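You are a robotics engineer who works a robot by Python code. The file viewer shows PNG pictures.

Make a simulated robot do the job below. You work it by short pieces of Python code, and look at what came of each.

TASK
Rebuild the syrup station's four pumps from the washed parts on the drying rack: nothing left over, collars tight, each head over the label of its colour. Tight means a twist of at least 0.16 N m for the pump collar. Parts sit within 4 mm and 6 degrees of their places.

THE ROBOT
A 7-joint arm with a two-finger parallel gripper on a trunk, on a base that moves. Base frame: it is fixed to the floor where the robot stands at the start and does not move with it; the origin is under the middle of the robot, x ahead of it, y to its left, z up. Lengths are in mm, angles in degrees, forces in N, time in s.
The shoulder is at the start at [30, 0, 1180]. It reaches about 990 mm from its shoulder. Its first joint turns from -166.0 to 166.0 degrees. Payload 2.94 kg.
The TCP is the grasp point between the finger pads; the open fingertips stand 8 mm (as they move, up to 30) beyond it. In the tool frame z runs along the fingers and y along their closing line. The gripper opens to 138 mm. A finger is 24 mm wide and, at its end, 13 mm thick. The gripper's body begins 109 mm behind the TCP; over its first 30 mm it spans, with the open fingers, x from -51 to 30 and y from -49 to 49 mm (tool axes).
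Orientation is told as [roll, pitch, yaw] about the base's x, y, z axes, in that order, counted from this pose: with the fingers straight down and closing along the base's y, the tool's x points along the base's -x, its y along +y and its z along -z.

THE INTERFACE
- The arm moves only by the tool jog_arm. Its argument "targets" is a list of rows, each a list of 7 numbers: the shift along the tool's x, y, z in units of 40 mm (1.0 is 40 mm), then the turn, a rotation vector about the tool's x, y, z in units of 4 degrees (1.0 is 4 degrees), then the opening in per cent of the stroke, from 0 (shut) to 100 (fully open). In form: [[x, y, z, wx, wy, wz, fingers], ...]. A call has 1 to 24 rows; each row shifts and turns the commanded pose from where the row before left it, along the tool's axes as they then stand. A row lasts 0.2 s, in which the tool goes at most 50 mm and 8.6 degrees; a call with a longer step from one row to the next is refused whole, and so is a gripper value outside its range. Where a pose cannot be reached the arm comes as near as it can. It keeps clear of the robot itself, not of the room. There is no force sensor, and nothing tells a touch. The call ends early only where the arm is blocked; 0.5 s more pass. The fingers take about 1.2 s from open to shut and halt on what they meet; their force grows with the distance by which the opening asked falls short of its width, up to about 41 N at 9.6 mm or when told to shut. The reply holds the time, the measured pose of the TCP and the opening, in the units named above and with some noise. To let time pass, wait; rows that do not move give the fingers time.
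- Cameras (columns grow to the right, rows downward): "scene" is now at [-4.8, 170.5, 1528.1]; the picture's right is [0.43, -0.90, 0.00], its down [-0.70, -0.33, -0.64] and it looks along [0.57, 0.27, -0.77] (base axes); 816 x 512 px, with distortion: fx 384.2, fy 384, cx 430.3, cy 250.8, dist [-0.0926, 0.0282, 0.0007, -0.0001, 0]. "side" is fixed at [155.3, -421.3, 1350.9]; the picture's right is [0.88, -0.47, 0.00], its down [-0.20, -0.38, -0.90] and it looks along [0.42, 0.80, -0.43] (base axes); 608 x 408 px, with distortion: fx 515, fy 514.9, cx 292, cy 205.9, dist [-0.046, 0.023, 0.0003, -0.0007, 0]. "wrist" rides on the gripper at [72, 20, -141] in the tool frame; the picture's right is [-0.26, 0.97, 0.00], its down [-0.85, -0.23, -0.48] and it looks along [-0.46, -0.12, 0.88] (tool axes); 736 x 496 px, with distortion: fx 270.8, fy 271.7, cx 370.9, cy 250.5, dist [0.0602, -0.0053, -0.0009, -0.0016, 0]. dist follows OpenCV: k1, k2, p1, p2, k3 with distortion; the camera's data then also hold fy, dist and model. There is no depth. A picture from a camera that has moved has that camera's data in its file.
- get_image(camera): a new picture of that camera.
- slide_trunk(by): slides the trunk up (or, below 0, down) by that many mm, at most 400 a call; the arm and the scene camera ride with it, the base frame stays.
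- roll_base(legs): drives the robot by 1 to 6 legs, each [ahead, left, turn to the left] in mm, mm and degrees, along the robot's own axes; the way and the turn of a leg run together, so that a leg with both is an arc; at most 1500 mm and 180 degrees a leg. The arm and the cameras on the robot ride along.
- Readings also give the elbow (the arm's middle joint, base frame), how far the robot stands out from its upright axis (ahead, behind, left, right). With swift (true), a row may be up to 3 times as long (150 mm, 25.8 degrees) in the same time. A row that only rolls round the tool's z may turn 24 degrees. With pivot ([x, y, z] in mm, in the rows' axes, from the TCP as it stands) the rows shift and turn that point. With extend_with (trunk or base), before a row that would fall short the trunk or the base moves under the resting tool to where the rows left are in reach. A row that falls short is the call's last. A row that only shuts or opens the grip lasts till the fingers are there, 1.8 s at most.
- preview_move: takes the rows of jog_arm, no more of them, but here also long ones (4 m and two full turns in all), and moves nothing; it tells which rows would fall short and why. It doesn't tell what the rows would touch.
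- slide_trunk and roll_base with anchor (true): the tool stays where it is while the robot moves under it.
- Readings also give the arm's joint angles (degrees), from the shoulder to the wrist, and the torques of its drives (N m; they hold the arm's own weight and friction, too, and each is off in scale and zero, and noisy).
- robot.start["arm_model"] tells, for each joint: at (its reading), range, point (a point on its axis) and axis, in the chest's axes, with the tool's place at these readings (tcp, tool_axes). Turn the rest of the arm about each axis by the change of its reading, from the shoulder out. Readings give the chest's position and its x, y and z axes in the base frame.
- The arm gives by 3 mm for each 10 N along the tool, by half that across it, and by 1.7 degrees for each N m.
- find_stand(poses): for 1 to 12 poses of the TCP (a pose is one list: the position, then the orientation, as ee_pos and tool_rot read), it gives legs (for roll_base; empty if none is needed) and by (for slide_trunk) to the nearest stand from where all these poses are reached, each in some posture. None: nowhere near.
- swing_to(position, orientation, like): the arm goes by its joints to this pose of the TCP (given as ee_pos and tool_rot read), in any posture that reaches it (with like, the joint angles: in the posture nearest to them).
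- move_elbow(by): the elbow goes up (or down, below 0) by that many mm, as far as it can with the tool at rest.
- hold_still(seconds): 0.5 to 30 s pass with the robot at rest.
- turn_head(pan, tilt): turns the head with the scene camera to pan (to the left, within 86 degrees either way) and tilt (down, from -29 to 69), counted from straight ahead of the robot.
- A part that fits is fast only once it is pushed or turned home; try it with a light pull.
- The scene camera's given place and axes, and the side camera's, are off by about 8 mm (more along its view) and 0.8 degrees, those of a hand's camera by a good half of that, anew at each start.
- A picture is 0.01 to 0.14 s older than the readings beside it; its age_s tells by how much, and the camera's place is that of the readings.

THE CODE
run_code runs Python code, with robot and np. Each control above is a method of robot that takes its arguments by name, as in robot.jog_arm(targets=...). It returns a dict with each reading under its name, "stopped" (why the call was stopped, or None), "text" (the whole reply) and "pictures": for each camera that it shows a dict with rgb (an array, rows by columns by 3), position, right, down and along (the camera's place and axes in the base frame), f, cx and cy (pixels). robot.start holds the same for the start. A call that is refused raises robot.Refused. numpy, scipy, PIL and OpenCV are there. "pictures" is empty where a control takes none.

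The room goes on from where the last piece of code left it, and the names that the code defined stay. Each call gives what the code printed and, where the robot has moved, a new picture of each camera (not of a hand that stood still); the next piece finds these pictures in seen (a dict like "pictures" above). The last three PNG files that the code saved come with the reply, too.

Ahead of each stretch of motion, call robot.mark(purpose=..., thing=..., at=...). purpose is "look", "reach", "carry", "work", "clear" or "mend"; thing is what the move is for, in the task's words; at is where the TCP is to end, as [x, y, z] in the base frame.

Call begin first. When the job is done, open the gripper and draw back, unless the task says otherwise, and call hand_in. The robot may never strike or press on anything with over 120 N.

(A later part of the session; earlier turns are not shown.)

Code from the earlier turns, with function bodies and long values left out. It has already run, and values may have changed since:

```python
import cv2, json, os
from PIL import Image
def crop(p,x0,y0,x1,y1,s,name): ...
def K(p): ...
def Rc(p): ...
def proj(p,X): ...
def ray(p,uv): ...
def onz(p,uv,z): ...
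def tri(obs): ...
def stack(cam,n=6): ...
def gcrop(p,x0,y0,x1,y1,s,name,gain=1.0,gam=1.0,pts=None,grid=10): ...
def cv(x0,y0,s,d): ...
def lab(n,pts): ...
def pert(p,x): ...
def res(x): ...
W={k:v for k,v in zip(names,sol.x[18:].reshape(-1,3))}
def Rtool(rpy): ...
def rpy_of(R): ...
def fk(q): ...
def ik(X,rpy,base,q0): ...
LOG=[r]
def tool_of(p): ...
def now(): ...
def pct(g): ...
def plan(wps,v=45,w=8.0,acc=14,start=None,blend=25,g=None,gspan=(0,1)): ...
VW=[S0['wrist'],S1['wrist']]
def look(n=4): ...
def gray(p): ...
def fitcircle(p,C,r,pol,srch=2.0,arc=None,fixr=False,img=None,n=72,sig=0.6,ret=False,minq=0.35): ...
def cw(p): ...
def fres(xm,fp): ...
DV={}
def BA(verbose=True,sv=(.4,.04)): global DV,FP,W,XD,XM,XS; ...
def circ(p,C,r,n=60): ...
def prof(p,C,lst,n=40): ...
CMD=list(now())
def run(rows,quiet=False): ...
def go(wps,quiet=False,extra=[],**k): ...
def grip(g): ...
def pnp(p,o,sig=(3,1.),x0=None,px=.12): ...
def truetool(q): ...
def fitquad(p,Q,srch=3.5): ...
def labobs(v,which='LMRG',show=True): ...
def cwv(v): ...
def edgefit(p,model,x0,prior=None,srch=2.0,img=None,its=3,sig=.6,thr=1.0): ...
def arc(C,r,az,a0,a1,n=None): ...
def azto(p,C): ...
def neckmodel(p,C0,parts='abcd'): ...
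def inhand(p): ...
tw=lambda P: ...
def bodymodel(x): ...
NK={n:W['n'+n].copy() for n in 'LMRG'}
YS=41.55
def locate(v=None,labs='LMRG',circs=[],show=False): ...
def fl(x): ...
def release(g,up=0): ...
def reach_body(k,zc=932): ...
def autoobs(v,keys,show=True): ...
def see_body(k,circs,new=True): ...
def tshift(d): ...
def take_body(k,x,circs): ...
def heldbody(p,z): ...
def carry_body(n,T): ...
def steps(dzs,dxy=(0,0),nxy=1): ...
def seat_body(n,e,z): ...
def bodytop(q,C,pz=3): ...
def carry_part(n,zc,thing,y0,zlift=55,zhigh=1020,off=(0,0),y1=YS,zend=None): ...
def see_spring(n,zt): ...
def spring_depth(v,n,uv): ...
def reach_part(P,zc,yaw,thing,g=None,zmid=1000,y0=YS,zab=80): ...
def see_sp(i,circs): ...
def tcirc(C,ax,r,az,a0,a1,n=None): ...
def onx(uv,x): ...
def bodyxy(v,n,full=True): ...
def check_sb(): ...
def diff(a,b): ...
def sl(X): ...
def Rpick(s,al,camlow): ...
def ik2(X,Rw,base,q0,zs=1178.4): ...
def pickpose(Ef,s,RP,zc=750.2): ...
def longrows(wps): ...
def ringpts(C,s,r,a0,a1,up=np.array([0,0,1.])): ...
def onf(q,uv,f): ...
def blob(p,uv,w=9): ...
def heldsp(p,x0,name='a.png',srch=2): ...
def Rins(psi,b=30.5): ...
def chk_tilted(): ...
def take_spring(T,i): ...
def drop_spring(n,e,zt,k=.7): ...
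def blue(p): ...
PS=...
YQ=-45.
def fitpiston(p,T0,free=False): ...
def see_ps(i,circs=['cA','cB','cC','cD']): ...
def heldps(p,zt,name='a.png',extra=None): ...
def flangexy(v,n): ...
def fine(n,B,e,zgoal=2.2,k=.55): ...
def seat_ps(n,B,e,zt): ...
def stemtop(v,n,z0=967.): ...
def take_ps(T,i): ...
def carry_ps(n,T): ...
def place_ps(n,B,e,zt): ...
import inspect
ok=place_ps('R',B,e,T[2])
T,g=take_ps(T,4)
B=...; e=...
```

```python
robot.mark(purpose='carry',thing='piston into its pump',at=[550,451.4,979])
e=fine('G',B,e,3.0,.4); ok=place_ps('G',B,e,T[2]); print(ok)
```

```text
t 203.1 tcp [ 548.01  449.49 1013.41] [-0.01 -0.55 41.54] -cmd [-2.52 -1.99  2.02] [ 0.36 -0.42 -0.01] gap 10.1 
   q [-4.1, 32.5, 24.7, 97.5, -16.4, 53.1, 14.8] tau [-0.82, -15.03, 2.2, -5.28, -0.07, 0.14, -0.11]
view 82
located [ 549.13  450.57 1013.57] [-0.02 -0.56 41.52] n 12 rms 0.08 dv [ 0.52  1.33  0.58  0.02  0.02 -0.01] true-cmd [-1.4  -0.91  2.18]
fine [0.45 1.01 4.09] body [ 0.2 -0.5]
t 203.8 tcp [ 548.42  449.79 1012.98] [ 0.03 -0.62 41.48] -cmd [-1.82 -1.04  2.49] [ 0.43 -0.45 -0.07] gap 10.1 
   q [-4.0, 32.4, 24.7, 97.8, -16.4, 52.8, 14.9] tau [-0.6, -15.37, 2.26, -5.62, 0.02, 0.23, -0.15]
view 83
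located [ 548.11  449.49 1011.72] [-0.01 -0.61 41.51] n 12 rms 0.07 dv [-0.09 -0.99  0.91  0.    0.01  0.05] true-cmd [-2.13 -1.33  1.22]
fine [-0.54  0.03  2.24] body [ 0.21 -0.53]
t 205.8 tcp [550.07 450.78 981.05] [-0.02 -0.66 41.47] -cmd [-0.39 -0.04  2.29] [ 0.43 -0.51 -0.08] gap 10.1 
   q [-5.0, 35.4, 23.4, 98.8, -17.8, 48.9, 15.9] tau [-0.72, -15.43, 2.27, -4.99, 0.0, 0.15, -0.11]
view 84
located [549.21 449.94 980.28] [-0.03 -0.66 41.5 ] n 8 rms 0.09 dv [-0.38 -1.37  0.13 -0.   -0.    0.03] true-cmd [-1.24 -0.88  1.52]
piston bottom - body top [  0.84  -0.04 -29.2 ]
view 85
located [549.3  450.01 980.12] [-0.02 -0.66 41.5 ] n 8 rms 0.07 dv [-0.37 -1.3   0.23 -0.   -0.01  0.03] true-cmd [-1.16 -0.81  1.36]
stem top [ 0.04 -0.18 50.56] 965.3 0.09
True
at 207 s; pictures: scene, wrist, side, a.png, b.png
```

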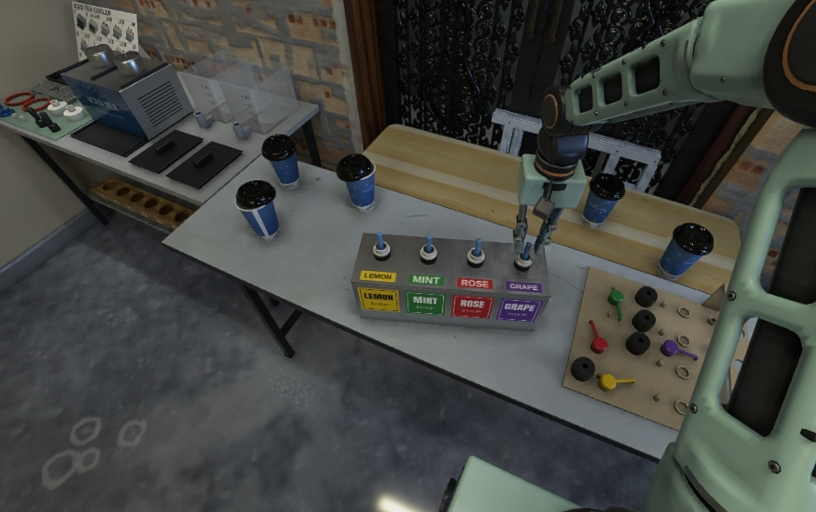

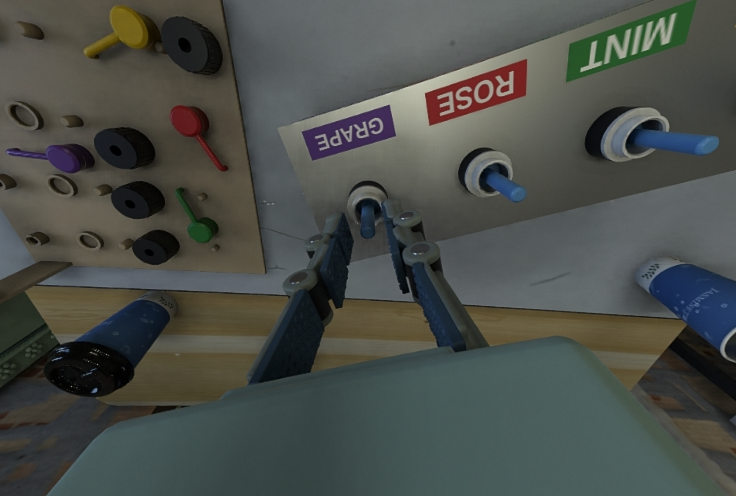

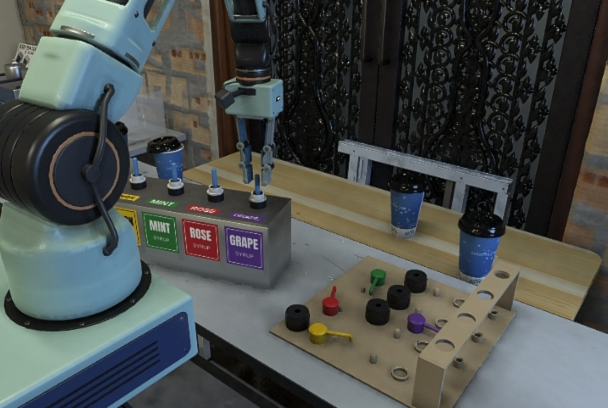

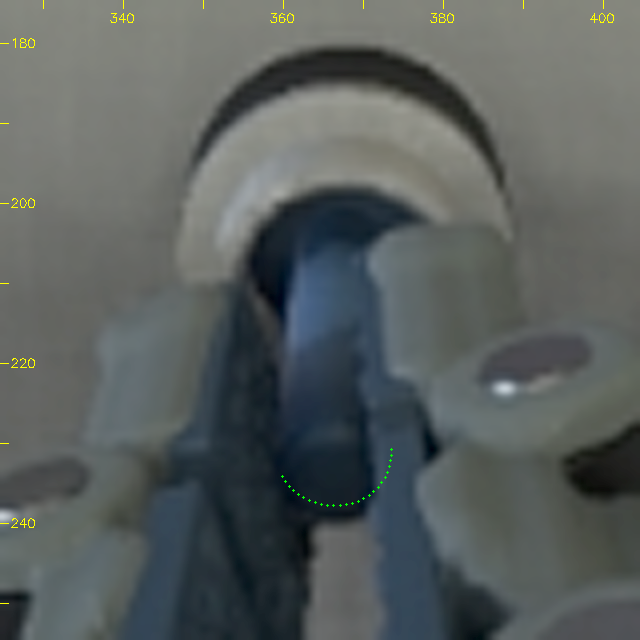

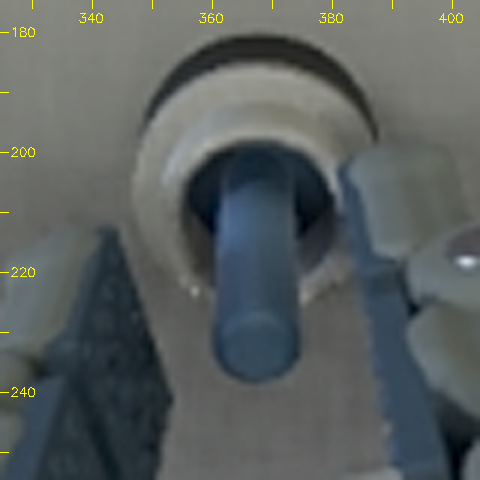

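```python
print({k:np.round(v,1) for k,v in W.items()})
for i,p in enumerate(VW):
    X,R=truetool(cwv(i)); print(i,X.round(0),rpy_of(R).round(0),p.get('gap'), i in DV)
```

```text
{'GBL': array([469.5, 433.6, 795.9]), 'GBR': array([522.3, 372.5, 795.9]), 'GTL': array([467.7, 433.3, 880.7]), 'GTR': array([522.4, 372.8, 880.7]), 'LBL': array([277.1, 647.5, 795.9]), 'LBR': array([331.7, 588.4, 795.9]), 'LTL': array([277.5, 649. , 880.8]), 'LTR': array([332.2, 588.4, 880.7]), 'MBL': array([341. , 577.4, 796. ]), 'MBR': array([395.1, 517. , 795.9]), 'MTL': array([341.1, 576.2, 880.8]), 'MTR': array([395. , 516. , 880.7]), 'RBL': array([405. , 505.8, 796. ]), 'RBR': array([458.7, 444.4, 795.9]), 'RTL': array([405. , 505.2, 880.7]), 'b1': array([631. ,  -9.9, 909.1]), 'b2': array([704.5,  20.7, 909.2]), 'b3': array([778.3,  51.2, 909.2]), 'b4': array([851.7,  81.5, 909.2]), 'cA': array([525. , 238.8, 784.5]), 'cB': array([662.4, 183.6, 784.5]), 'cC': array([725. , 200.9, 784.5]), 'cD': array([789.9, 227.8, 784.5]), 'hG': array([734. , 278.9, 775.6]), 'hP': array([704.6, 127.3, 775.7]), 'hR': array([597.3, 242.6, 775.7]), 'hY': array([536.6, 187. , 775.7]), 'kFL': array([781.2, 376.5, 752.4]), 'kNL': array([472.8, 249.1, 752.4]), 'kNR': array([597.8, -53.9, 752.3]), 'nG': array([550. , 451.4, 914.7]), 'nL': array([359.4, 666.4, 914.7]), 'nM': array([422.9, 594.8, 914.7]), 'nR': array([486.4, 523.1, 914.7]), 'p1': array([606.6,  48.6, 821.3]), 'p2': array([679.9,  79.4, 821.3]), 'p3': array([753.4, 110.1, 821.3]), 'p4': array([828. , 140.3, 821.3]), 'RTR': array([459.7, 443.8, 880.7]), 'fL0': array([333.2, 596.8, 898.9]), 'fL1': array([286.9, 648.9, 899.1]), 'fL2': array([303.3, 663.4, 899.1]), 'fL3': array([349.6, 611.2, 898.8]), 'fM0': array([396.8, 525.1, 898.9]), 'fM1': array([350.6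, 577.2, 898.9]), 'fM2': array([366.9, 591.7, 898.9]), 'fM3': array([413.2, 539.6, 898.9]), 'fR0': array([460.5, 453.4, 898.9]), 'fR1': array([414.1, 505.6, 899. ]), 'fR2': array([430.5, 520. , 898.9]), 'fR3': array([476.7, 467.9, 899. ]), 'fG0': array([524. , 381.7, 899. ]), 'fG1': array([477.8, 433.9, 899. ]), 'fG2': array([494.1, 448.4, 898.9]), 'fG3': array([540.4, 396.2, 898.9])}
0 [ 319.  294. 1082.] [-0. -0.  0.] None True
1 [ 358.  429. 1081.] [-0. -0. 22.] None True
2 [628. -14. 984.] [ 0. -0. 22.] 49.7 True
3 [631.  -8. 931.] [-0.  0. 22.] 38.2 True
4 [631.  -9. 932.] [-0. -0. 22.] 24.7 True
5 [ 357.  665. 1110.] [ 0. -0. 41.] 24.7 True
6 [ 361.  668. 1014.] [ 0. -0. 42.] 24.7 True
7 [359. 668. 997.] [ 0. -0. 42.] 24.7 False
8 [360. 666. 952.] [ 0. -0. 42.] 24.7 True
9 [358. 666. 952.] [ 0. -0. 42.] 24.7 False
10 [704.  21. 934.] [ 0. -0. 22.] 42.0 True
11 [706.  19. 931.] [ 0. -0. 22.] 24.9 False
12 [ 423.  595. 1013.] [ 0. -0. 42.] 24.9 True
13 [424. 595. 949.] [ 0. -0. 42.] 24.9 True
14 [779.  50. 932.] [ 0. -0. 22.] 42.0 True
15 [779.  49. 932.] [ 0. -0. 22.] 25.0 False
16 [ 487.  523. 1014.] [ 0. -0. 42.] 25.0 True
17 [486. 522. 950.] [ 0. -0. 42.] 25.0 True
18 [853.  81. 932.] [ 0. -0. 23.] 42.1 True
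19 [852.  81. 932.] [ 0. -0. 23.] 24.9 False
20 [ 549.  449. 1013.] [ 0. -0. 42.] 24.9 True
21 [550. 451. 949.] [ 0. -0. 42.] 24.9 True
22 [590.  96. 816.] [  0.  -0. -30.] 36.1 True
23 [588.  95. 815.] [  0.  -0. -30.] 19.7 True
24 [358. 666. 996.] [ 0. -0. 42.] 19.7 True
25 [359. 665. 959.] [ 0. -0. 42.] 19.7 True
26 [359. 665. 959.] [ 0. -0. 42.] 33.3 True
27 [662. 125. 816.] [  0.  -0. -30.] 35.4 True
28 [422. 594. 995.] [-0. -0. 42.] 15.5 True
29 [423. 592. 958.] [-0. -0. 42.] 15.5 True
30 [423. 592. 959.] [-0. -0. 42.] 15.5 True
31 [420. 593. 960.] [-0. -0. 42.] 15.5 True
32 [423. 593. 959.] [-0. -0. 42.] 15.5 True
33 [422. 592. 959.] [-0. -0. 42.] 15.5 True
34 [422. 592. 959.] [-0. -0. 42.] 30.3 True
35 [ 499.  628. 1002.] [ 0. -0. 41.] 30.3 True
36 [ 498.  626. 1002.] [ 0. -0. 42.] 30.3 True
37 [483. 727. 821.] [  -0.  -30. -153.] 39.7 False
38 [465. 718. 784.] [  -0.  -30. -153.] 33.1 False
39 [465. 718. 784.] [  -0.  -30. -153.] 18.3 False
40 [473. 723. 807.] [  -0.  -30. -153.] 18.3 False
41 [406. 612. 980.] [ -0.  59. 131.] 18.3 True
42 [408. 612. 970.] [ -0.  59. 131.] 18.3 True
43 [408. 612. 963.] [ -0.  59. 131.] 18.3 True
44 [408. 612. 954.] [ -0.  59. 131.] 18.3 True
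45 [409. 611. 955.] [ -0.  59. 131.] 30.0 False
46 [ 519.  477. 1031.] [-0. -0. 42.] 34.8 True
47 [737. 154. 817.] [  0.  -0. -30.] 34.8 True
48 [735. 156. 812.] [  0.  -0. -30.] 19.6 True
49 [485. 523. 989.] [ 0. -1. 42.] 19.6 True
50 [487. 522. 960.] [ 0. -1. 42.] 19.6 True
51 [487. 521. 960.] [ 0. -1. 42.] 34.0 False
52 [808. 188. 814.] [  0.  -0. -30.] 34.0 True
53 [809. 187. 813.] [  0.  -0. -30.] 19.8 False
54 [548. 452. 995.] [ 0. -1. 42.] 19.8 True
55 [549. 450. 989.] [ 0. -0. 42.] 19.8 True
56 [549. 449. 960.] [ 0. -0. 42.] 19.8 True
57 [550. 449. 960.] [-0. -0. 42.] 30.2 False
58 [606.  47. 832.] [  0.   0. -45.] 25.9 True
59 [607.  48. 833.] [  1.   0. -45.] 10.1 True
60 [ 357.  666. 1013.] [ 0. -0. 42.] 10.1 True
61 [ 359.  666. 1012.] [ 0. -0. 42.] 10.1 True
62 [358. 666. 979.] [ 0. -0. 42.] 10.1 True
63 [358. 666. 978.] [ 0. -0. 42.] 26.1 True
64 [683.  80. 834.] [  0.  -0. -45.] 26.1 True
65 [680.  78. 834.] [  1.  -0. -45.] 9.9 True
66 [ 421.  595. 1016.] [ 0. -1. 42.] 9.9 True
67 [ 423.  595. 1010.] [ 0. -1. 42.] 9.9 True
68 [ 424.  593. 1010.] [ 0. -1. 42.] 9.9 True
69 [ 424.  593. 1010.] [ 0. -1. 42.] 9.9 True
70 [423. 595. 979.] [ 0. -1. 42.] 9.9 True
71 [423. 595. 978.] [-0. -1. 42.] 25.6 True
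72 [754. 109. 834.] [  0.  -0. -45.] 25.6 True
73 [754. 109. 833.] [  0.  -0. -45.] 10.0 True
74 [ 487.  525. 1017.] [ 0. -0. 42.] 10.0 True
75 [ 487.  521. 1011.] [-0. -0. 42.] 10.0 True
76 [ 486.  522. 1011.] [-0. -0. 42.] 10.0 True
77 [487. 523. 978.] [-0. -0. 42.] 10.0 True
78 [487. 523. 978.] [-0. -0. 42.] 26.1 True
79 [826. 141. 833.] [  0.  -0. -45.] 26.1 True
80 [828. 141. 834.] [  0.  -0. -45.] 10.1 True
81 [ 548.  450. 1017.] [-0. -1. 42.] 10.1 True
82 [ 549.  451. 1014.] [-0. -1. 42.] 10.1 True
83 [ 548.  449. 1012.] [-0. -1. 42.] 10.1 True
84 [549. 450. 980.] [-0. -1. 42.] 10.1 True
85 [549. 450. 980.] [-0. -1. 42.] 26.0 True
at 207 s; pictures: none, as the robot has not moved
```

```python
for v,nm in [(22,'a.png'),(27,'b.png'),(47,'c.png')]:
    gcrop(VW[v],0,0,736,340,2,nm,gam=.6,grid=20)
```

```text
at 207 s; pictures: a.png, b.png, c.png
```

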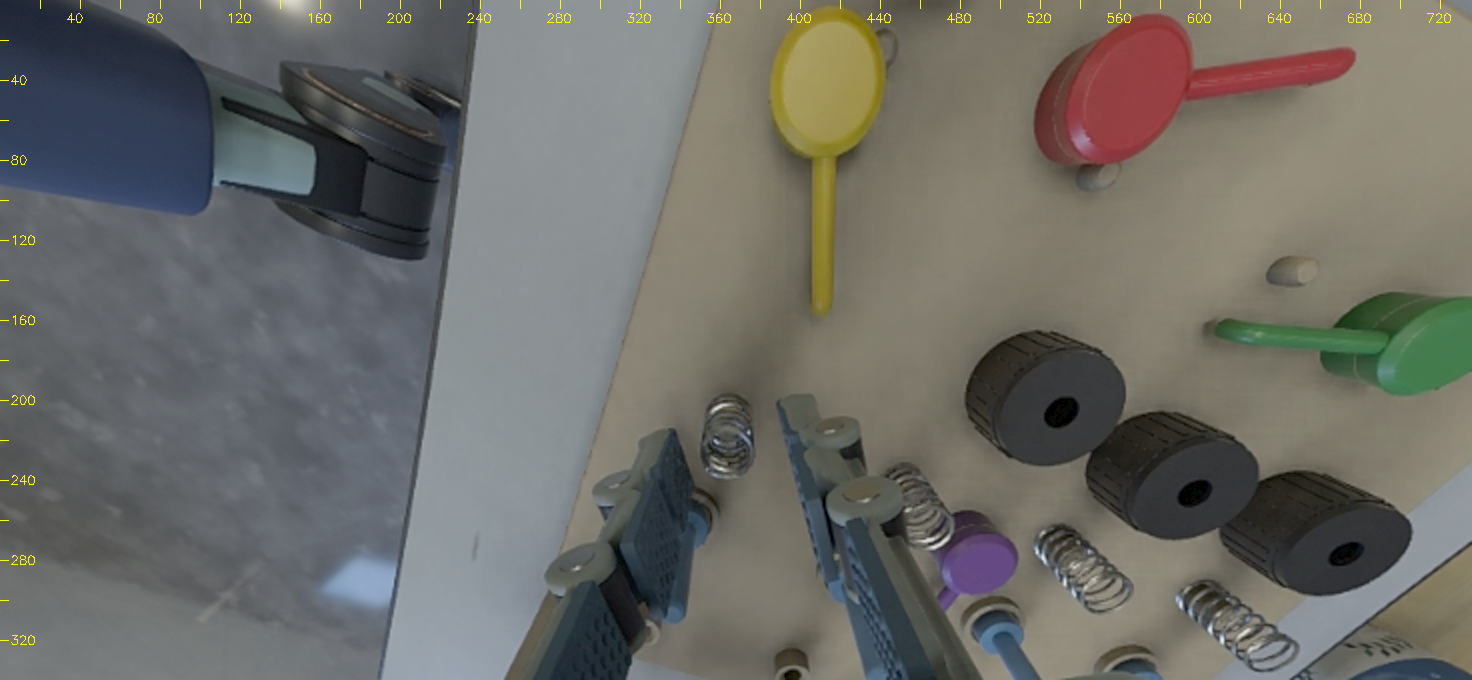

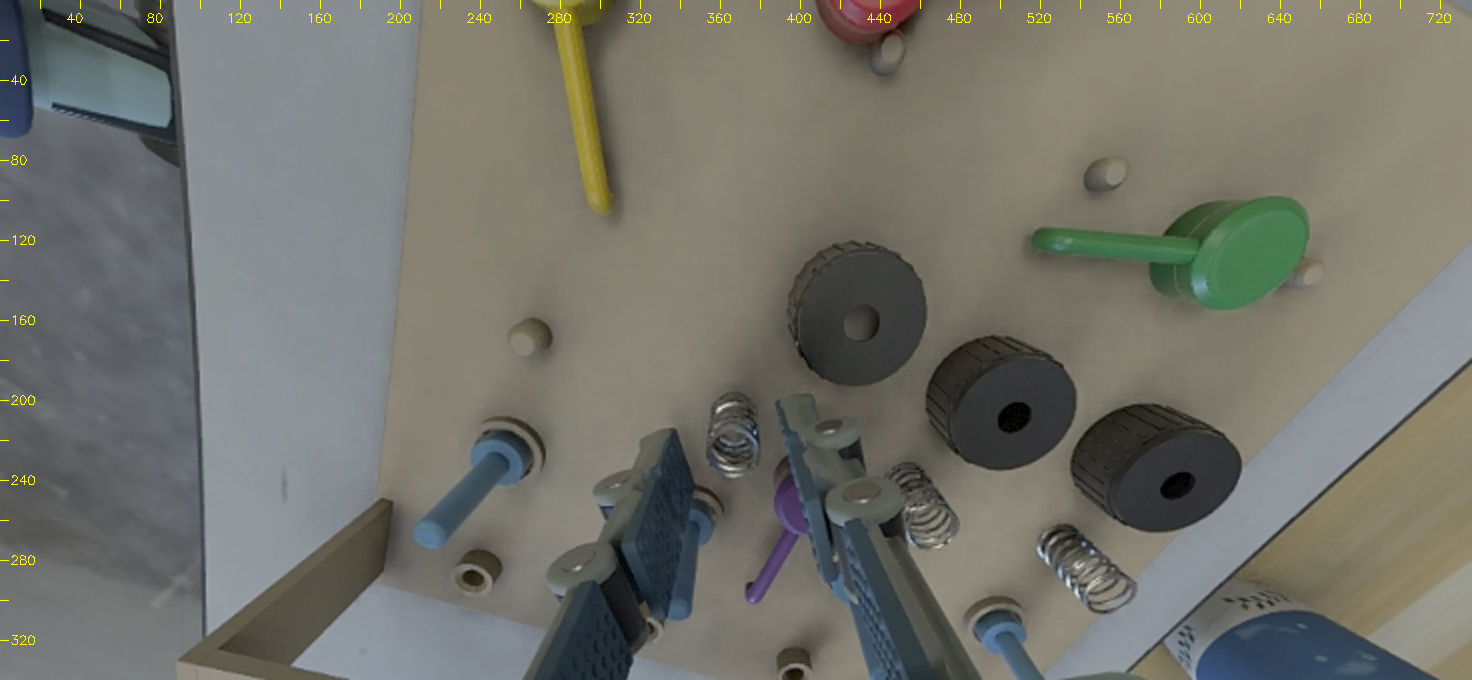

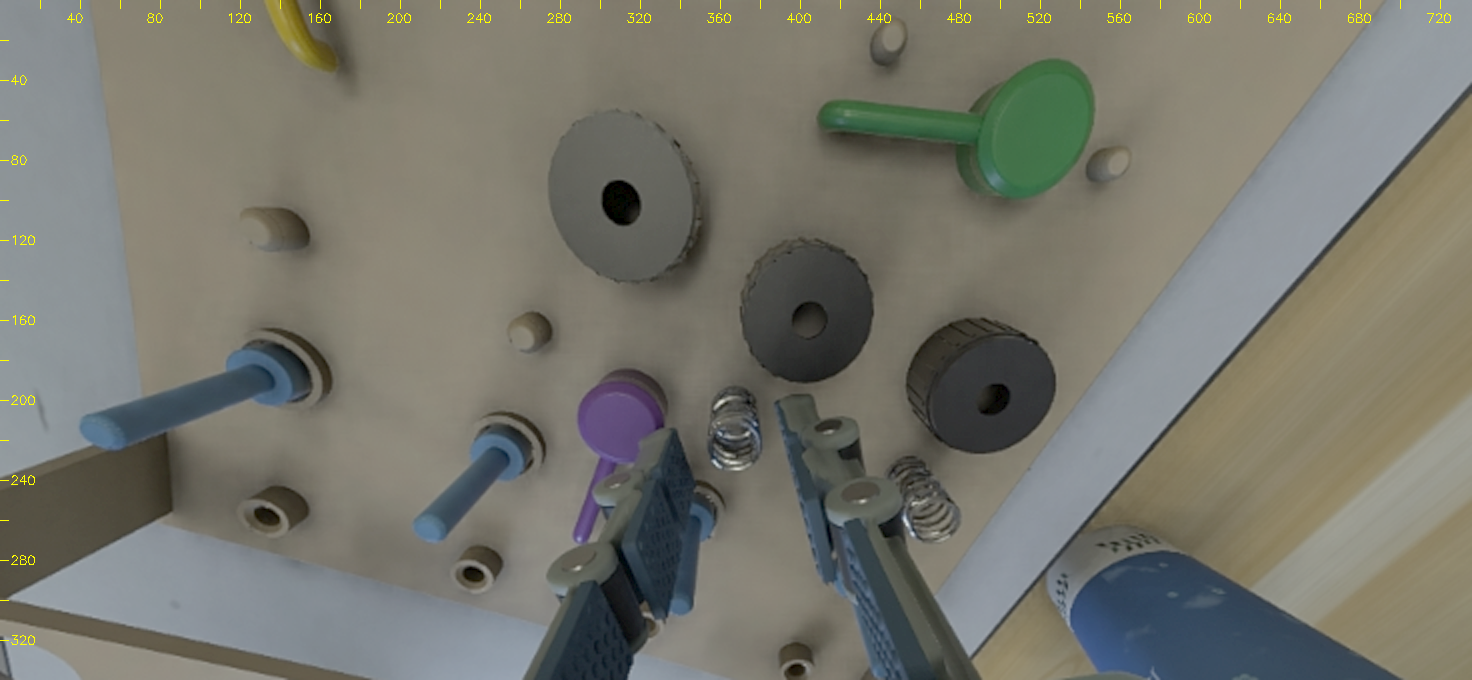

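```python
q=cwv(22)
P=np.vstack([circ(q,W['hR'],13.5,40),circ(q,W['hR']-[0,0,2.5],16,40),circ(q,[*W['hR'][:2],752.4],16,40)])
a=gcrop(VW[22],505,0,690,110,6,'a.png',gam=.6,pts=P)
P=np.vstack([circ(q,W[k],21.5,40) for k in('cB','cC','cD')]+[circ(q,[*W[k][:2],752.4],21.5,40) for k in('cB','cC','cD')])
gcrop(VW[22],475,155,715,305,6,'b.png',gam=.5,pts=P)
q=cwv(27)
P=np.vstack([circ(q,W['hG'],13.5,40),circ(q,W['hG']-[0,0,2.5],16,40),circ(q,[*W['hG'][:2],752.4],16,40)])
gcrop(VW[27],505,75,680,170,7,'c.png',gam=.6,pts=P)
```

```text
at 207 s; pictures: a.png, b.png, c.png
```

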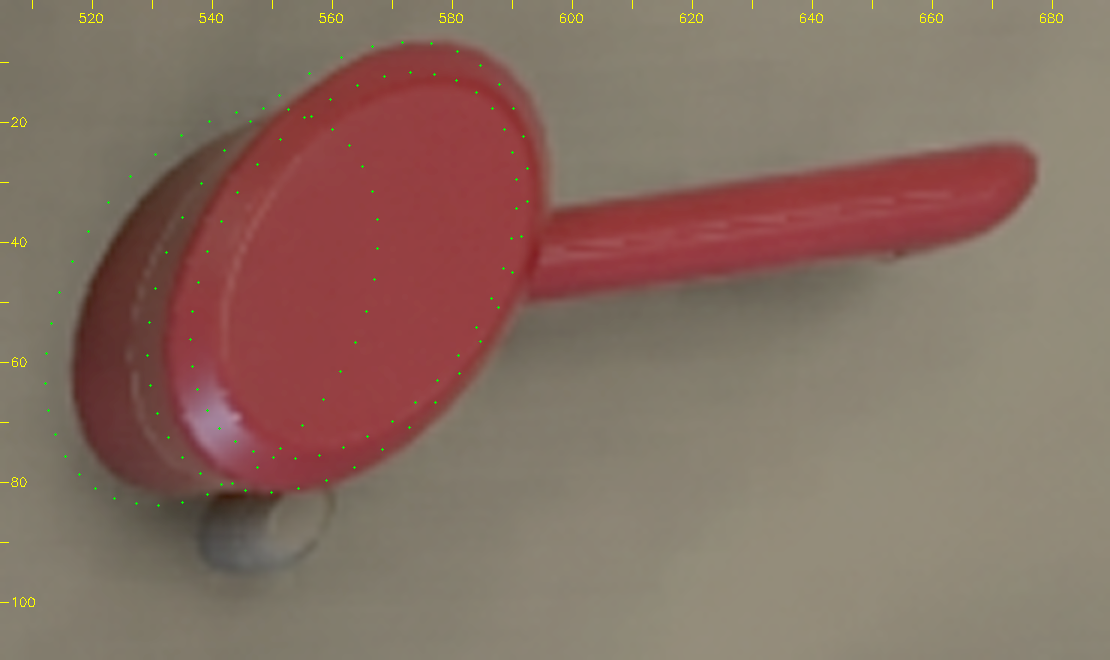

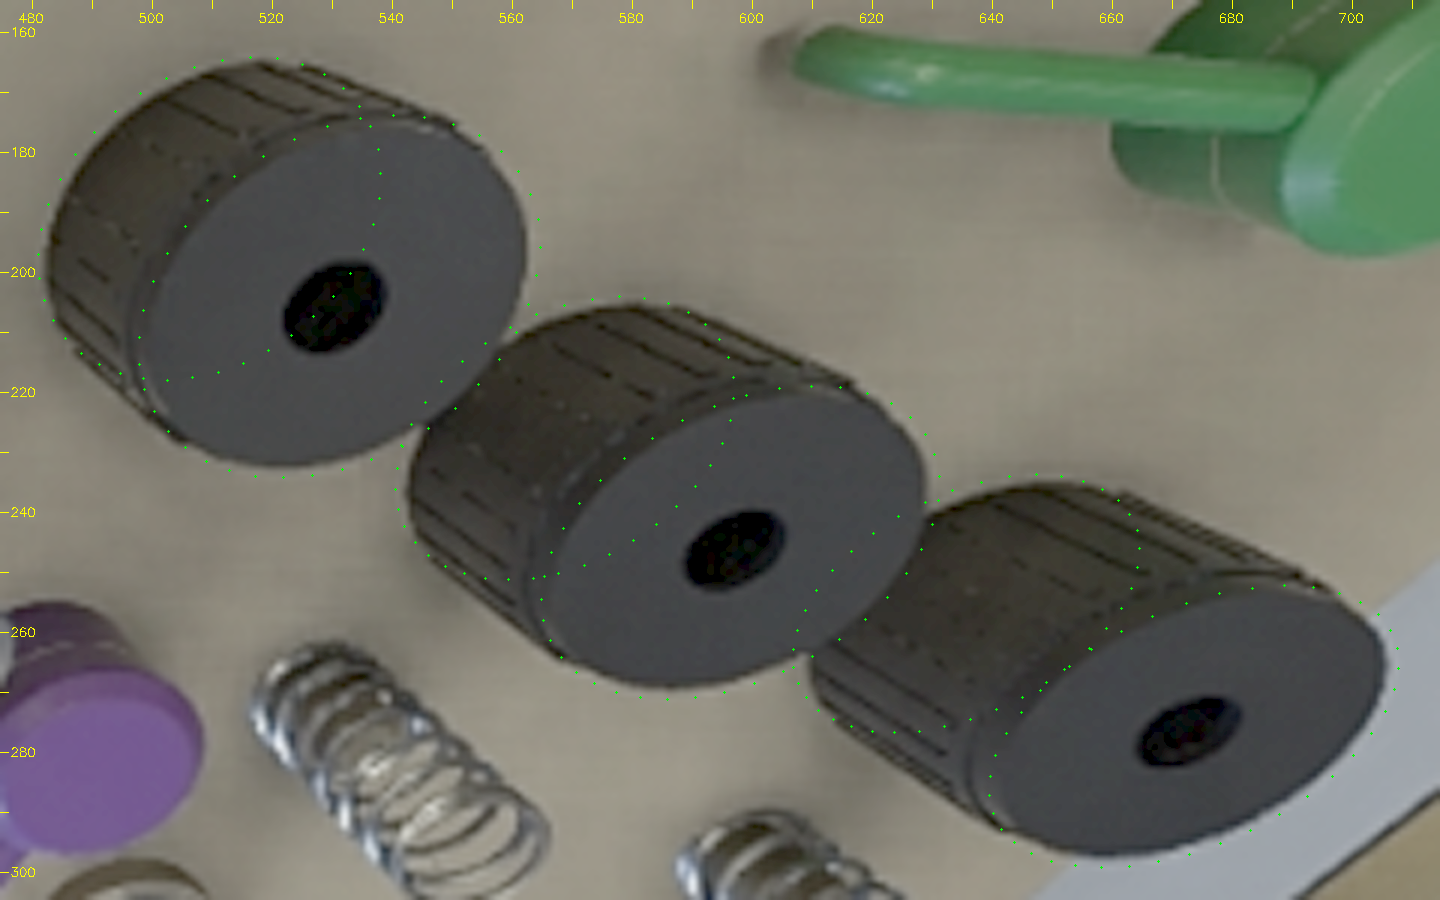

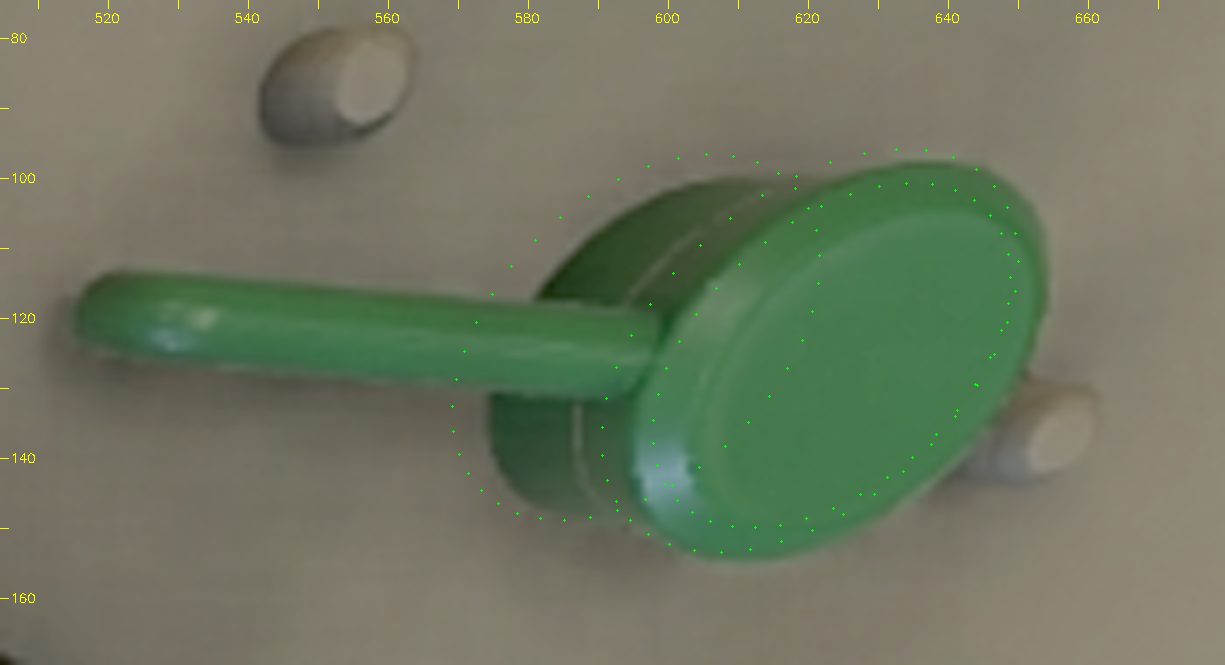

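```python
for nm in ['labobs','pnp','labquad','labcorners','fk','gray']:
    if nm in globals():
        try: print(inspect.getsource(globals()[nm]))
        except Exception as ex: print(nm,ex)
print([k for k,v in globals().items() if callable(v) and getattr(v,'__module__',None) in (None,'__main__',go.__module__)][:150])
r=robot.get_image(camera='wrist'); print({k:v for k,v in r.items() if k not in('pictures','text')})
```

```text
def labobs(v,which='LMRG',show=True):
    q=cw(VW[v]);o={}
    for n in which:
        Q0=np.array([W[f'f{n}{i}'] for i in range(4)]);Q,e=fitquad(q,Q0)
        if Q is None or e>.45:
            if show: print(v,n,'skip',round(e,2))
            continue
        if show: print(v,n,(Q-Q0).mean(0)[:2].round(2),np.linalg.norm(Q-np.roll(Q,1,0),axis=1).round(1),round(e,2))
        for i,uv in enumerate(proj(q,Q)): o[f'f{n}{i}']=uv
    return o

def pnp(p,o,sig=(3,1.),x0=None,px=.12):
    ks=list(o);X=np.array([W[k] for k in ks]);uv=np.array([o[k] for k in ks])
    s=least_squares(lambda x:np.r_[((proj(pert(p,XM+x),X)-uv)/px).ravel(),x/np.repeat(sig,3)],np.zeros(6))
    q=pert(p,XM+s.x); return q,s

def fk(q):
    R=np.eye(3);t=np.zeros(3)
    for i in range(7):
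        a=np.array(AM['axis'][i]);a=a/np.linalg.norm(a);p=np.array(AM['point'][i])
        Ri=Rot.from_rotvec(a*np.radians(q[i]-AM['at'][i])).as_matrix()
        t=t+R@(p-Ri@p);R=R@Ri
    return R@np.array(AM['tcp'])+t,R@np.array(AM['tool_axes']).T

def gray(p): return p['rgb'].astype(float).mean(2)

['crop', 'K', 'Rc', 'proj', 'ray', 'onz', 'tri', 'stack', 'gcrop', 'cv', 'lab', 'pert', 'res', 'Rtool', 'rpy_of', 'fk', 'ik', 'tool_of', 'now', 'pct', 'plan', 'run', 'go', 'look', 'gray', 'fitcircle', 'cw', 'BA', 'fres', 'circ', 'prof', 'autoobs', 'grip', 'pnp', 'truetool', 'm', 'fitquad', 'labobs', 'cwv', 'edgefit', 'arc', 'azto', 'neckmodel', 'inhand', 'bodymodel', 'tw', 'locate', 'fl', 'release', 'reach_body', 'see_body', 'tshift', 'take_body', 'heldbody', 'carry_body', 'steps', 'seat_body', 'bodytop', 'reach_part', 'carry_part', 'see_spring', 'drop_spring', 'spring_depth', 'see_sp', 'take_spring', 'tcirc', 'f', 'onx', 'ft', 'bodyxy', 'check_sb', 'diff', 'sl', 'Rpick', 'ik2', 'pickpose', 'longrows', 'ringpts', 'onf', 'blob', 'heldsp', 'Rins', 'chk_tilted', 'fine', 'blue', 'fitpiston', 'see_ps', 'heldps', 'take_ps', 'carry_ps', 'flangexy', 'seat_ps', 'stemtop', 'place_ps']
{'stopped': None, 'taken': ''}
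at 207 s; pictures: none, as the robot has not moved
```

```python
print(LOG[-1].keys())
print({k:v for k,v in LOG[-1].items() if k not in('text',)})
# pegs (top centres) and spout tips
for nm,obs in {'pegG1':[(27,(557,85.5)),(47,(446,17)),(22,(651,135))],'pegG2':[(27,(656.5,136)),(47,(558.5,80.5))],'pegR':[(22,(554.5,86)),(27,(446,23))],'sp1':[(27,(263.5,170)),(47,(129,115.5))]}.items():
    X,e=tri([(cwv(v),uv) for v,uv in obs]);print(nm,X.round(1),e)
for nm,v,uv in [('hY',22,(411,150)),('hY',27,(300,100)),('hR',22,(672,29)),('hG',27,(523,119.5)),('hG',47,(418,57)),('hP',47,(291,267)),('hP',27,(377,297)),('hP',79,(216,214))]:
    P=onz(cwv(v),uv,768);d=P-W[nm];print(nm,v,P.round(1),np.degrees(np.arctan2(d[1],d[0])).round(1),np.linalg.norm(d[:2]).round(1))
# top view map of the rack from view 85 and scene
def topmap(q,z,x0=480,x1=860,y0=40,y1=340,s=3,gam=.6):
    xs=np.arange(x0,x1,1/s);ys=np.arange(y1,y0,-1/s);G=np.stack(np.meshgrid(xs,ys),-1).reshape(-1,2)
    uv=proj(q,np.c_[G,np.full(len(G),z)]).astype(np.float32).reshape(len(ys),len(xs),2)
    a=cv2.remap(q['rgb'],uv[...,0],uv[...,1],cv2.INTER_CUBIC);a=((a/255.)**gam*255).astype(np.uint8).copy()
    for x in range(x0,x1,20): cv2.putText(a,str(x),((x-x0)*s-12,12),0,.4,(255,255,0),1);cv2.line(a,((x-x0)*s,14),((x-x0)*s,22),(255,255,0))
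    for y in range(y0,y1,20): cv2.putText(a,str(y),(10,(y1-y)*s+4),0,.4,(255,255,0),1);cv2.line(a,(0,(y1-y)*s),(8,(y1-y)*s),(255,255,0))
    return a
Image.fromarray(topmap(cwv(85),764)).save('a.png')
Image.fromarray(topmap(cwv(2),764)).save('b.png')
```

```text
dict_keys(['stopped', 'text', 't', 'ee_pos', 'tool_rot', 'finger_gap', 'joint angles', 'joint torques', 'elbow', "joints allow a turn about the tool's z of", 'trunk travel left (down, up)', 'robot x, y, heading', 'stands out', 'chest position', 'chest axes', 'head pan, tilt', 'X', 'R', 'cmd'])
{'stopped': None, 't': 206.6, 'ee_pos': [549.8, 449.1, 980.8], 'tool_rot': [0.0, -0.6, 41.4], 'finger_gap': 26.0, 'joint angles': [-5.0, 35.4, 23.3, 98.8, -17.8, 48.9, 15.9], 'joint torques': [-0.7, -15.42, 2.55, -5.33, 0.01, 0.25, -0.12], 'elbow': [383.5, 211.2, 1454.5], "joints allow a turn about the tool's z of": [210.0, -220.0], 'trunk travel left (down, up)': [-401.0, 53.0], 'robot x, y, heading': [151.7, 86.4, 21.1], 'stands out': [555.0, 283.0, 283.0, 283.0], 'chest position': [150.1, 87.0, 1180.8], 'chest axes': [[0.933, 0.36, 0.0], [-0.36, 0.933, 0.0], [0.0, 0.0, 1.0]], 'head pan, tilt': [25.3, 50.5], 'X': array([550.06509046, 450.77614081, 980.95428627]), 'R': array([[-0.74921834, -0.66226436,  0.00882053],
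       [-0.66222259,  0.74927021,  0.00744292],
       [-0.01153814, -0.00026478, -0.9999334 ]]), 'cmd': (array([550.455652  , 450.8134838 , 978.76216161]), array([[-0.74837719, -0.66327338,  0.        ],
       [-0.66327338,  0.74837719, -0.        ],
       [-0.        ,  0.        , -1.        ]]))}
pegG1 [689.6 267.2 762.2] [array([-0.5, -0.3]), array([-0. ,  0.7]), array([ 0.7, -0.2])]
pegG2 [763.  297.2 764.3] [array([-0.3,  0.2]), array([ 0.2, -0.3])]
pegR [616.1 236.2 764.5] [array([ 0.4, -0.5]), array([-0.3,  0.6])]
sp1 [589.1  96.7 769.8] [array([-0.4,  1.2]), array([ 0.3, -1.4])]
hY 22 [579.5 150.2 768. ] -40.6 56.6
hY 27 [580.6 148.9 768. ] -40.9 58.2
hR 22 [636.  289.3 768. ] 50.4 60.6
hG 27 [689.6 241.7 768. ] -140.0 57.9
hG 47 [691.5 243.8 768. ] -140.4 55.1
hP 47 [725.6  73.5 768. ] -68.6 57.7
hP 27 [725.9  74.3 768. ] -68.1 57.1
hP 79 [723.1  73.  768. ] -71.1 57.4
at 207 s; pictures: a.png, b.png
```

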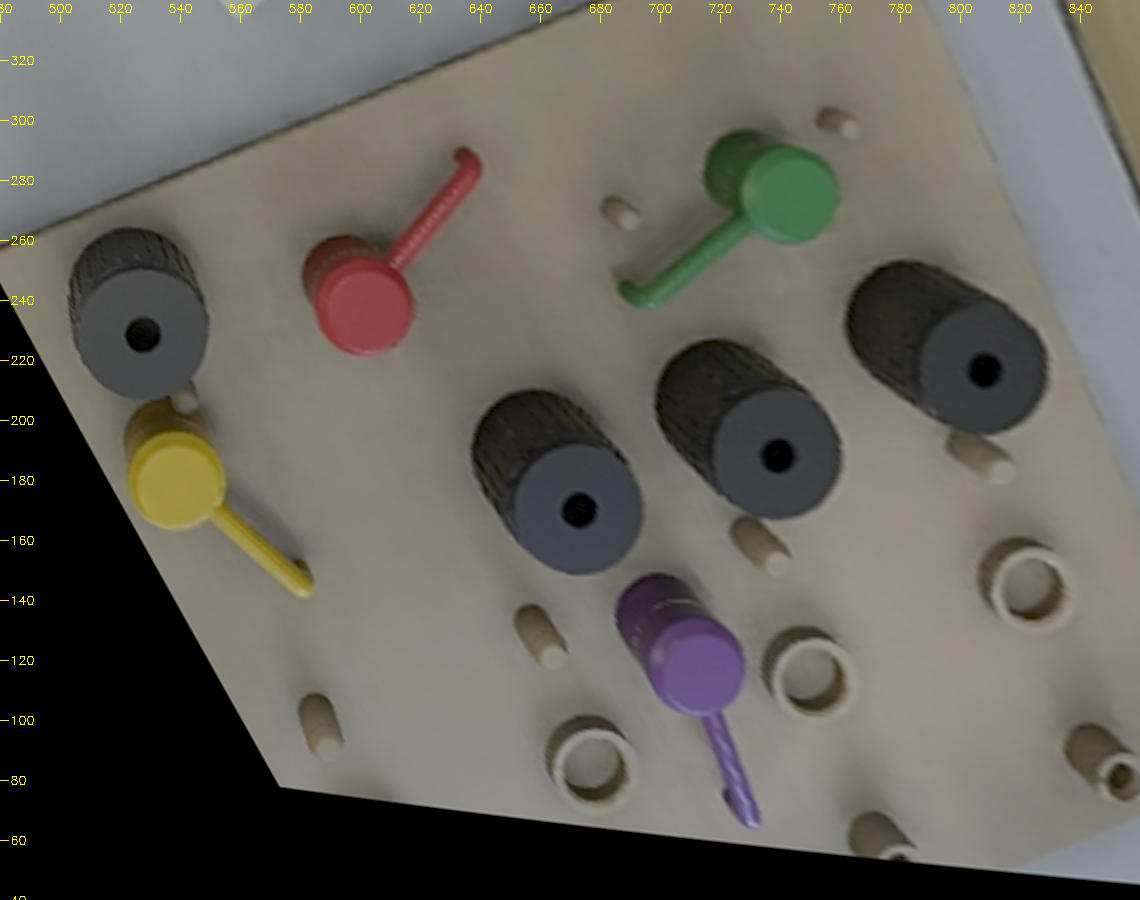

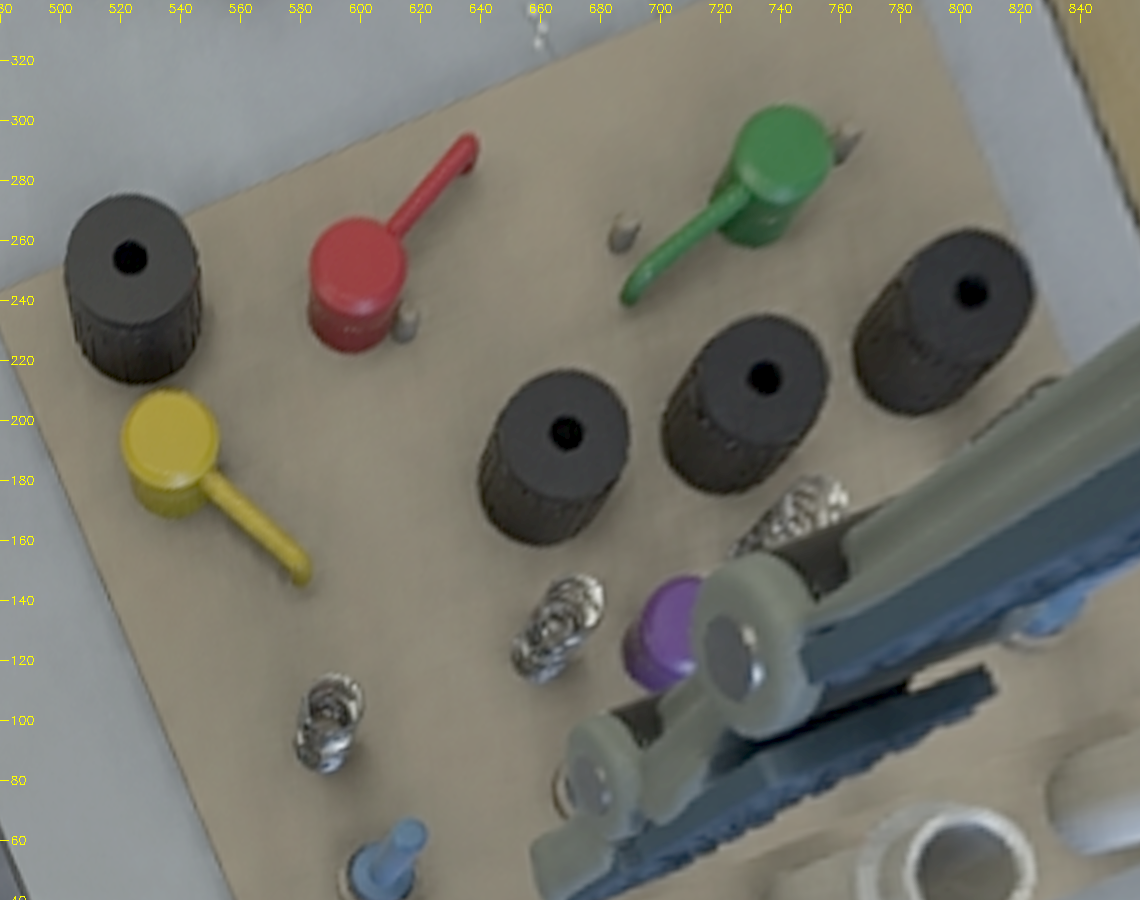

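```python
YAW=[YS]
def route(pts,y0,y1,hold0=1,hold1=1):
    """waypoints with the yaw spread over the middle legs (the first hold0 and last hold1 legs keep their yaw)"""
    P=[CMD[0]]+[np.array(p,float) for p in pts];L=np.array([np.linalg.norm(P[i+1]-P[i]) for i in range(len(pts))])
    wgt=L.copy();wgt[:hold0]=0
    if hold1: wgt[-hold1:]=0
    f=np.cumsum(wgt)/wgt.sum();ys=y0+(y1-y0)*f;out=[];yp=y0
    for i in range(len(pts)):
        n=int(abs(ys[i]-yp)//120)+1
        for k in range(1,n+1): out.append((P[i]+(P[i+1]-P[i])*k/n,float(yp+(ys[i]-yp)*k/n)))
        yp=ys[i]
    return out
def rackroute(P,zc,y0,yaw,zmid=1025,zab=60):
    c=CMD[0]; d=np.array(P[:2])-c[:2]; f=np.clip((c[1]-370)/(c[1]-P[1]),.15,.8); m=c[:2]+d*f
    return route([[c[0],c[1],zmid],[m[0],m[1],zmid],[P[0],P[1],zc+zab],[P[0],P[1],zc]],y0,yaw)
wp=rackroute(W['cD'],794.5,YS,67)
for w_ in wp: print(np.round(w_[0]),round(w_[1]))
r=robot.preview_move(targets=longrows(wp));print(r['text'])
base=(150.1,87,21.1)
for nm,P,yw in [('cD',W['cD']+[0,0,10],67),('cA',W['cA']+[0,0,10],100),('hY',W['hY']+[0,0,12],-40)]+[(n,NK[n]+[0,0,30],221.55) for n in 'LMRG']:
    print(nm,ik2(P,Rtool([0,0,yw]),base,np.array([0,45,0,90,0,45,-100.]),1180.8))
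for l in LOG[-60:]:
    if 'X' in l and l['X'][1]>400: print(l['X'].round(0),l['joint angles'],l['joint torques'][6],l["joints allow a turn about the tool's z of"])
# stem tops from several views
for n,vs in dict(L=[63,71,78],M=[71,78,85],R=[78,85],G=[85]).items():
    for v in vs:
        q=cwv(v);I=q['rgb'].astype(float);C=np.r_[NK[n][:2],965.5];az=azto(q,C)
        x,e,pts=edgefit(q,lambda x:[(arc([x[0],x[1],964.3],4.75,az,95,265),[x[0],x[1],964.3],-1)],C[:2],img=I[...,2]-I[...,0],srch=3,its=4);print(n,v,(x-NK[n][:2]).round(2),round(e,2))
```

```text
[ 550.  451. 1025.] 42
[ 637.  370. 1025.] 49
[790. 228. 854.] 67
[790. 228. 794.] 67
every row is in reach
cD (array([  9.,  68.,  -0.,  65.,   0.,  47., -55.]), np.float64(0.0))
cA (array([ -1.,  46.,  -0., 124.,   2.,   9., -79.]), np.float64(0.0))
hY (array([  5.,  47.,  -3., 125.,  14.,   8.,  41.]), np.float64(0.0))
L (array([ -51.,   49.,    0.,   77.,   -0.,   54., -149.]), np.float64(0.0))
M (array([ -42.,   43.,    0.,   89.,   -0.,   49., -158.]), np.float64(0.0))
R (array([ -33.,   39.,    0.,   96.,   -0.,   45., -167.]), np.float64(0.0))
G (array([ -16.,   38.,    9.,   99.,   -8.,   44., -172.]), np.float64(0.0))
[422. 595. 996.] [-33.2, 44.7, 20.7, 78.0, -16.7, 60.3, 37.0] -0.09 [180.0, -230.0]
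[423. 593. 958.] [-33.6, 47.4, 19.7, 79.7, -17.5, 55.9, 37.5] -0.07 [180.0, -230.0]
[423. 593. 960.] [-33.5, 47.3, 19.8, 79.7, -17.5, 56.0, 37.5] -0.16 [180.0, -230.0]
[421. 593. 961.] [-33.8, 47.2, 19.7, 79.7, -17.5, 56.0, 37.8] -0.12 [180.0, -230.0]
[423. 594. 960.] [-33.6, 47.5, 19.7, 79.4, -17.5, 56.1, 37.5] -0.12 [180.0, -230.0]
[423. 592. 958.] [-33.6, 47.3, 19.7, 79.7, -17.5, 56.0, 37.5] -0.11 [180.0, -230.0]
[423. 592. 958.] [-33.6, 47.3, 19.7, 79.7, -17.5, 56.0, 37.5] -0.13 [180.0, -230.0]
[ 499.  628. 1002.] [-31.9, 55.0, 19.3, 56.6, -16.7, 70.6, 29.2] -0.06 [160.0, -220.0]
[483. 727. 821.] [-4.2, 84.1, 48.9, 49.8, -37.8, 88.2, -145.6] -0.08 [350.0, -30.0]
[465. 718. 784.] [-3.5, 86.1, 47.5, 54.1, -38.5, 83.0, -144.2] -0.13 [350.0, -30.0]
[465. 718. 784.] [-3.5, 86.1, 47.5, 54.1, -38.5, 83.0, -144.2] -0.12 [350.0, -30.0]
[473. 723. 807.] [-3.7, 84.3, 48.0, 52.8, -37.6, 85.6, -144.7] -0.15 [350.0, -30.0]
[406. 611. 981.] [-34.2, 48.4, 25.2, 105.9, -59.0, 89.7, -14.8] -0.17 [280.0, -160.0]
[409. 611. 971.] [-34.3, 49.8, 24.6, 105.4, -59.6, 89.1, -14.3] -0.14 [280.0, -160.0]
[408. 612. 964.] [-34.5, 50.7, 24.4, 105.2, -59.8, 88.6, -13.7] -0.11 [280.0, -160.0]
[409. 611. 955.] [-34.8, 51.8, 24.0, 104.9, -60.1, 88.1, -13.1] -0.11 [280.0, -170.0]
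[409. 611. 955.] [-34.8, 51.8, 24.0, 104.9, -60.1, 88.1, -13.1] -0.15 [280.0, -170.0]
[ 521.  477. 1030.] [16.9, 17.3, 19.5, 116.4, -7.8, 47.2, -12.8] -0.18 [200.0, -210.0]
[485. 524. 989.] [-19.8, 35.6, 18.4, 95.4, -13.8, 50.9, 23.3] -0.09 [200.0, -230.0]
[487. 521. 960.] [-20.1, 38.2, 17.5, 96.3, -14.7, 47.3, 23.6] -0.17 [200.0, -230.0]
[487. 521. 960.] [-20.0, 38.2, 17.5, 96.3, -14.6, 47.3, 23.5] -0.08 [200.0, -230.0]
[548. 453. 995.] [-9.3, 33.3, 17.7, 98.0, -12.4, 50.3, 11.7] -0.08 [210.0, -220.0]
[549. 451. 988.] [-9.2, 33.7, 17.6, 98.4, -12.5, 49.5, 11.7] -0.08 [210.0, -220.0]
[550. 449. 960.] [-9.0, 36.6, 17.7, 99.3, -14.4, 46.1, 13.0] -0.04 [210.0, -220.0]
[550. 449. 960.] [-9.3, 36.5, 17.5, 99.3, -14.7, 46.1, 13.3] -0.15 [210.0, -220.0]
[ 358.  666. 1014.] [-36.9, 45.1, 24.3, 75.4, -19.2, 63.2, 43.0] -0.09 [170.0, -240.0]
[ 360.  666. 1012.] [-36.8, 45.2, 24.2, 75.4, -19.2, 63.1, 42.9] -0.14 [170.0, -240.0]
[359. 666. 979.] [-37.3, 47.6, 23.3, 76.7, -20.0, 59.3, 43.5] -0.11 [170.0, -240.0]
[359. 666. 980.] [-37.3, 47.6, 23.3, 76.7, -20.0, 59.3, 43.5] -0.13 [170.0, -240.0]
[ 422.  595. 1018.] [-25.2, 38.5, 26.1, 87.2, -18.9, 58.1, 35.8] -0.07 [190.0, -230.0]
[ 423.  595. 1011.] [-25.2, 39.0, 25.9, 87.3, -19.1, 57.4, 35.8] -0.1 [190.0, -230.0]
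[ 424.  594. 1010.] [-24.9, 38.9, 25.9, 87.7, -19.0, 57.2, 35.6] -0.06 [190.0, -230.0]
[ 424.  594. 1010.] [-25.0, 38.9, 25.9, 87.6, -19.1, 57.3, 35.6] -0.12 [190.0, -230.0]
[425. 595. 979.] [-25.8, 41.5, 24.7, 88.6, -20.1, 53.7, 36.5] -0.1 [190.0, -230.0]
[423. 595. 978.] [-26.3, 41.6, 24.4, 88.4, -20.5, 54.0, 36.9] -0.13 [190.0, -230.0]
[ 486.  525. 1016.] [-14.0, 34.8, 26.3, 93.6, -17.7, 55.5, 25.8] -0.1 [200.0, -230.0]
[ 488.  521. 1011.] [-14.2, 34.9, 25.9, 94.4, -18.2, 54.7, 26.1] -0.13 [200.0, -230.0]
[ 486.  523. 1011.] [-14.3, 34.9, 25.9, 94.3, -18.2, 54.7, 26.2] -0.13 [200.0, -230.0]
[487. 523. 979.] [-15.3, 37.8, 24.6, 95.3, -19.6, 51.0, 27.3] -0.08 [200.0, -230.0]
[487. 523. 979.] [-15.4, 37.8, 24.6, 95.3, -19.6, 51.0, 27.3] -0.13 [200.0, -230.0]
[ 550.  450. 1017.] [-3.9, 32.1, 24.8, 97.4, -16.3, 53.5, 14.7] -0.13 [210.0, -220.0]
[ 548.  449. 1013.] [-4.1, 32.5, 24.7, 97.5, -16.4, 53.1, 14.8] -0.11 [210.0, -220.0]
[ 548.  450. 1013.] [-4.0, 32.4, 24.7, 97.8, -16.4, 52.8, 14.9] -0.15 [210.0, -220.0]
[550. 451. 981.] [-5.0, 35.4, 23.4, 98.8, -17.8, 48.9, 15.9] -0.11 [210.0, -220.0]
[550. 451. 981.] [-5.0, 35.4, 23.3, 98.8, -17.8, 48.9, 15.9] -0.12 [210.0, -220.0]
L 63 [-1.2   0.09] 0.33
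L 71 [-0.81  0.54] 0.08
L 78 [-1.14  0.84] 0.3
M 71 [0.14 0.13] 0.18
M 78 [0.5  0.45] 0.08
M 85 [0.12 1.22] 0.25
R 78 [-0.24  0.37] 0.18
R 85 [0.06 0.67] 0.1
G 85 [-0.06 -0.25] 0.08
at 207 s; pictures: scene, wrist, side
```

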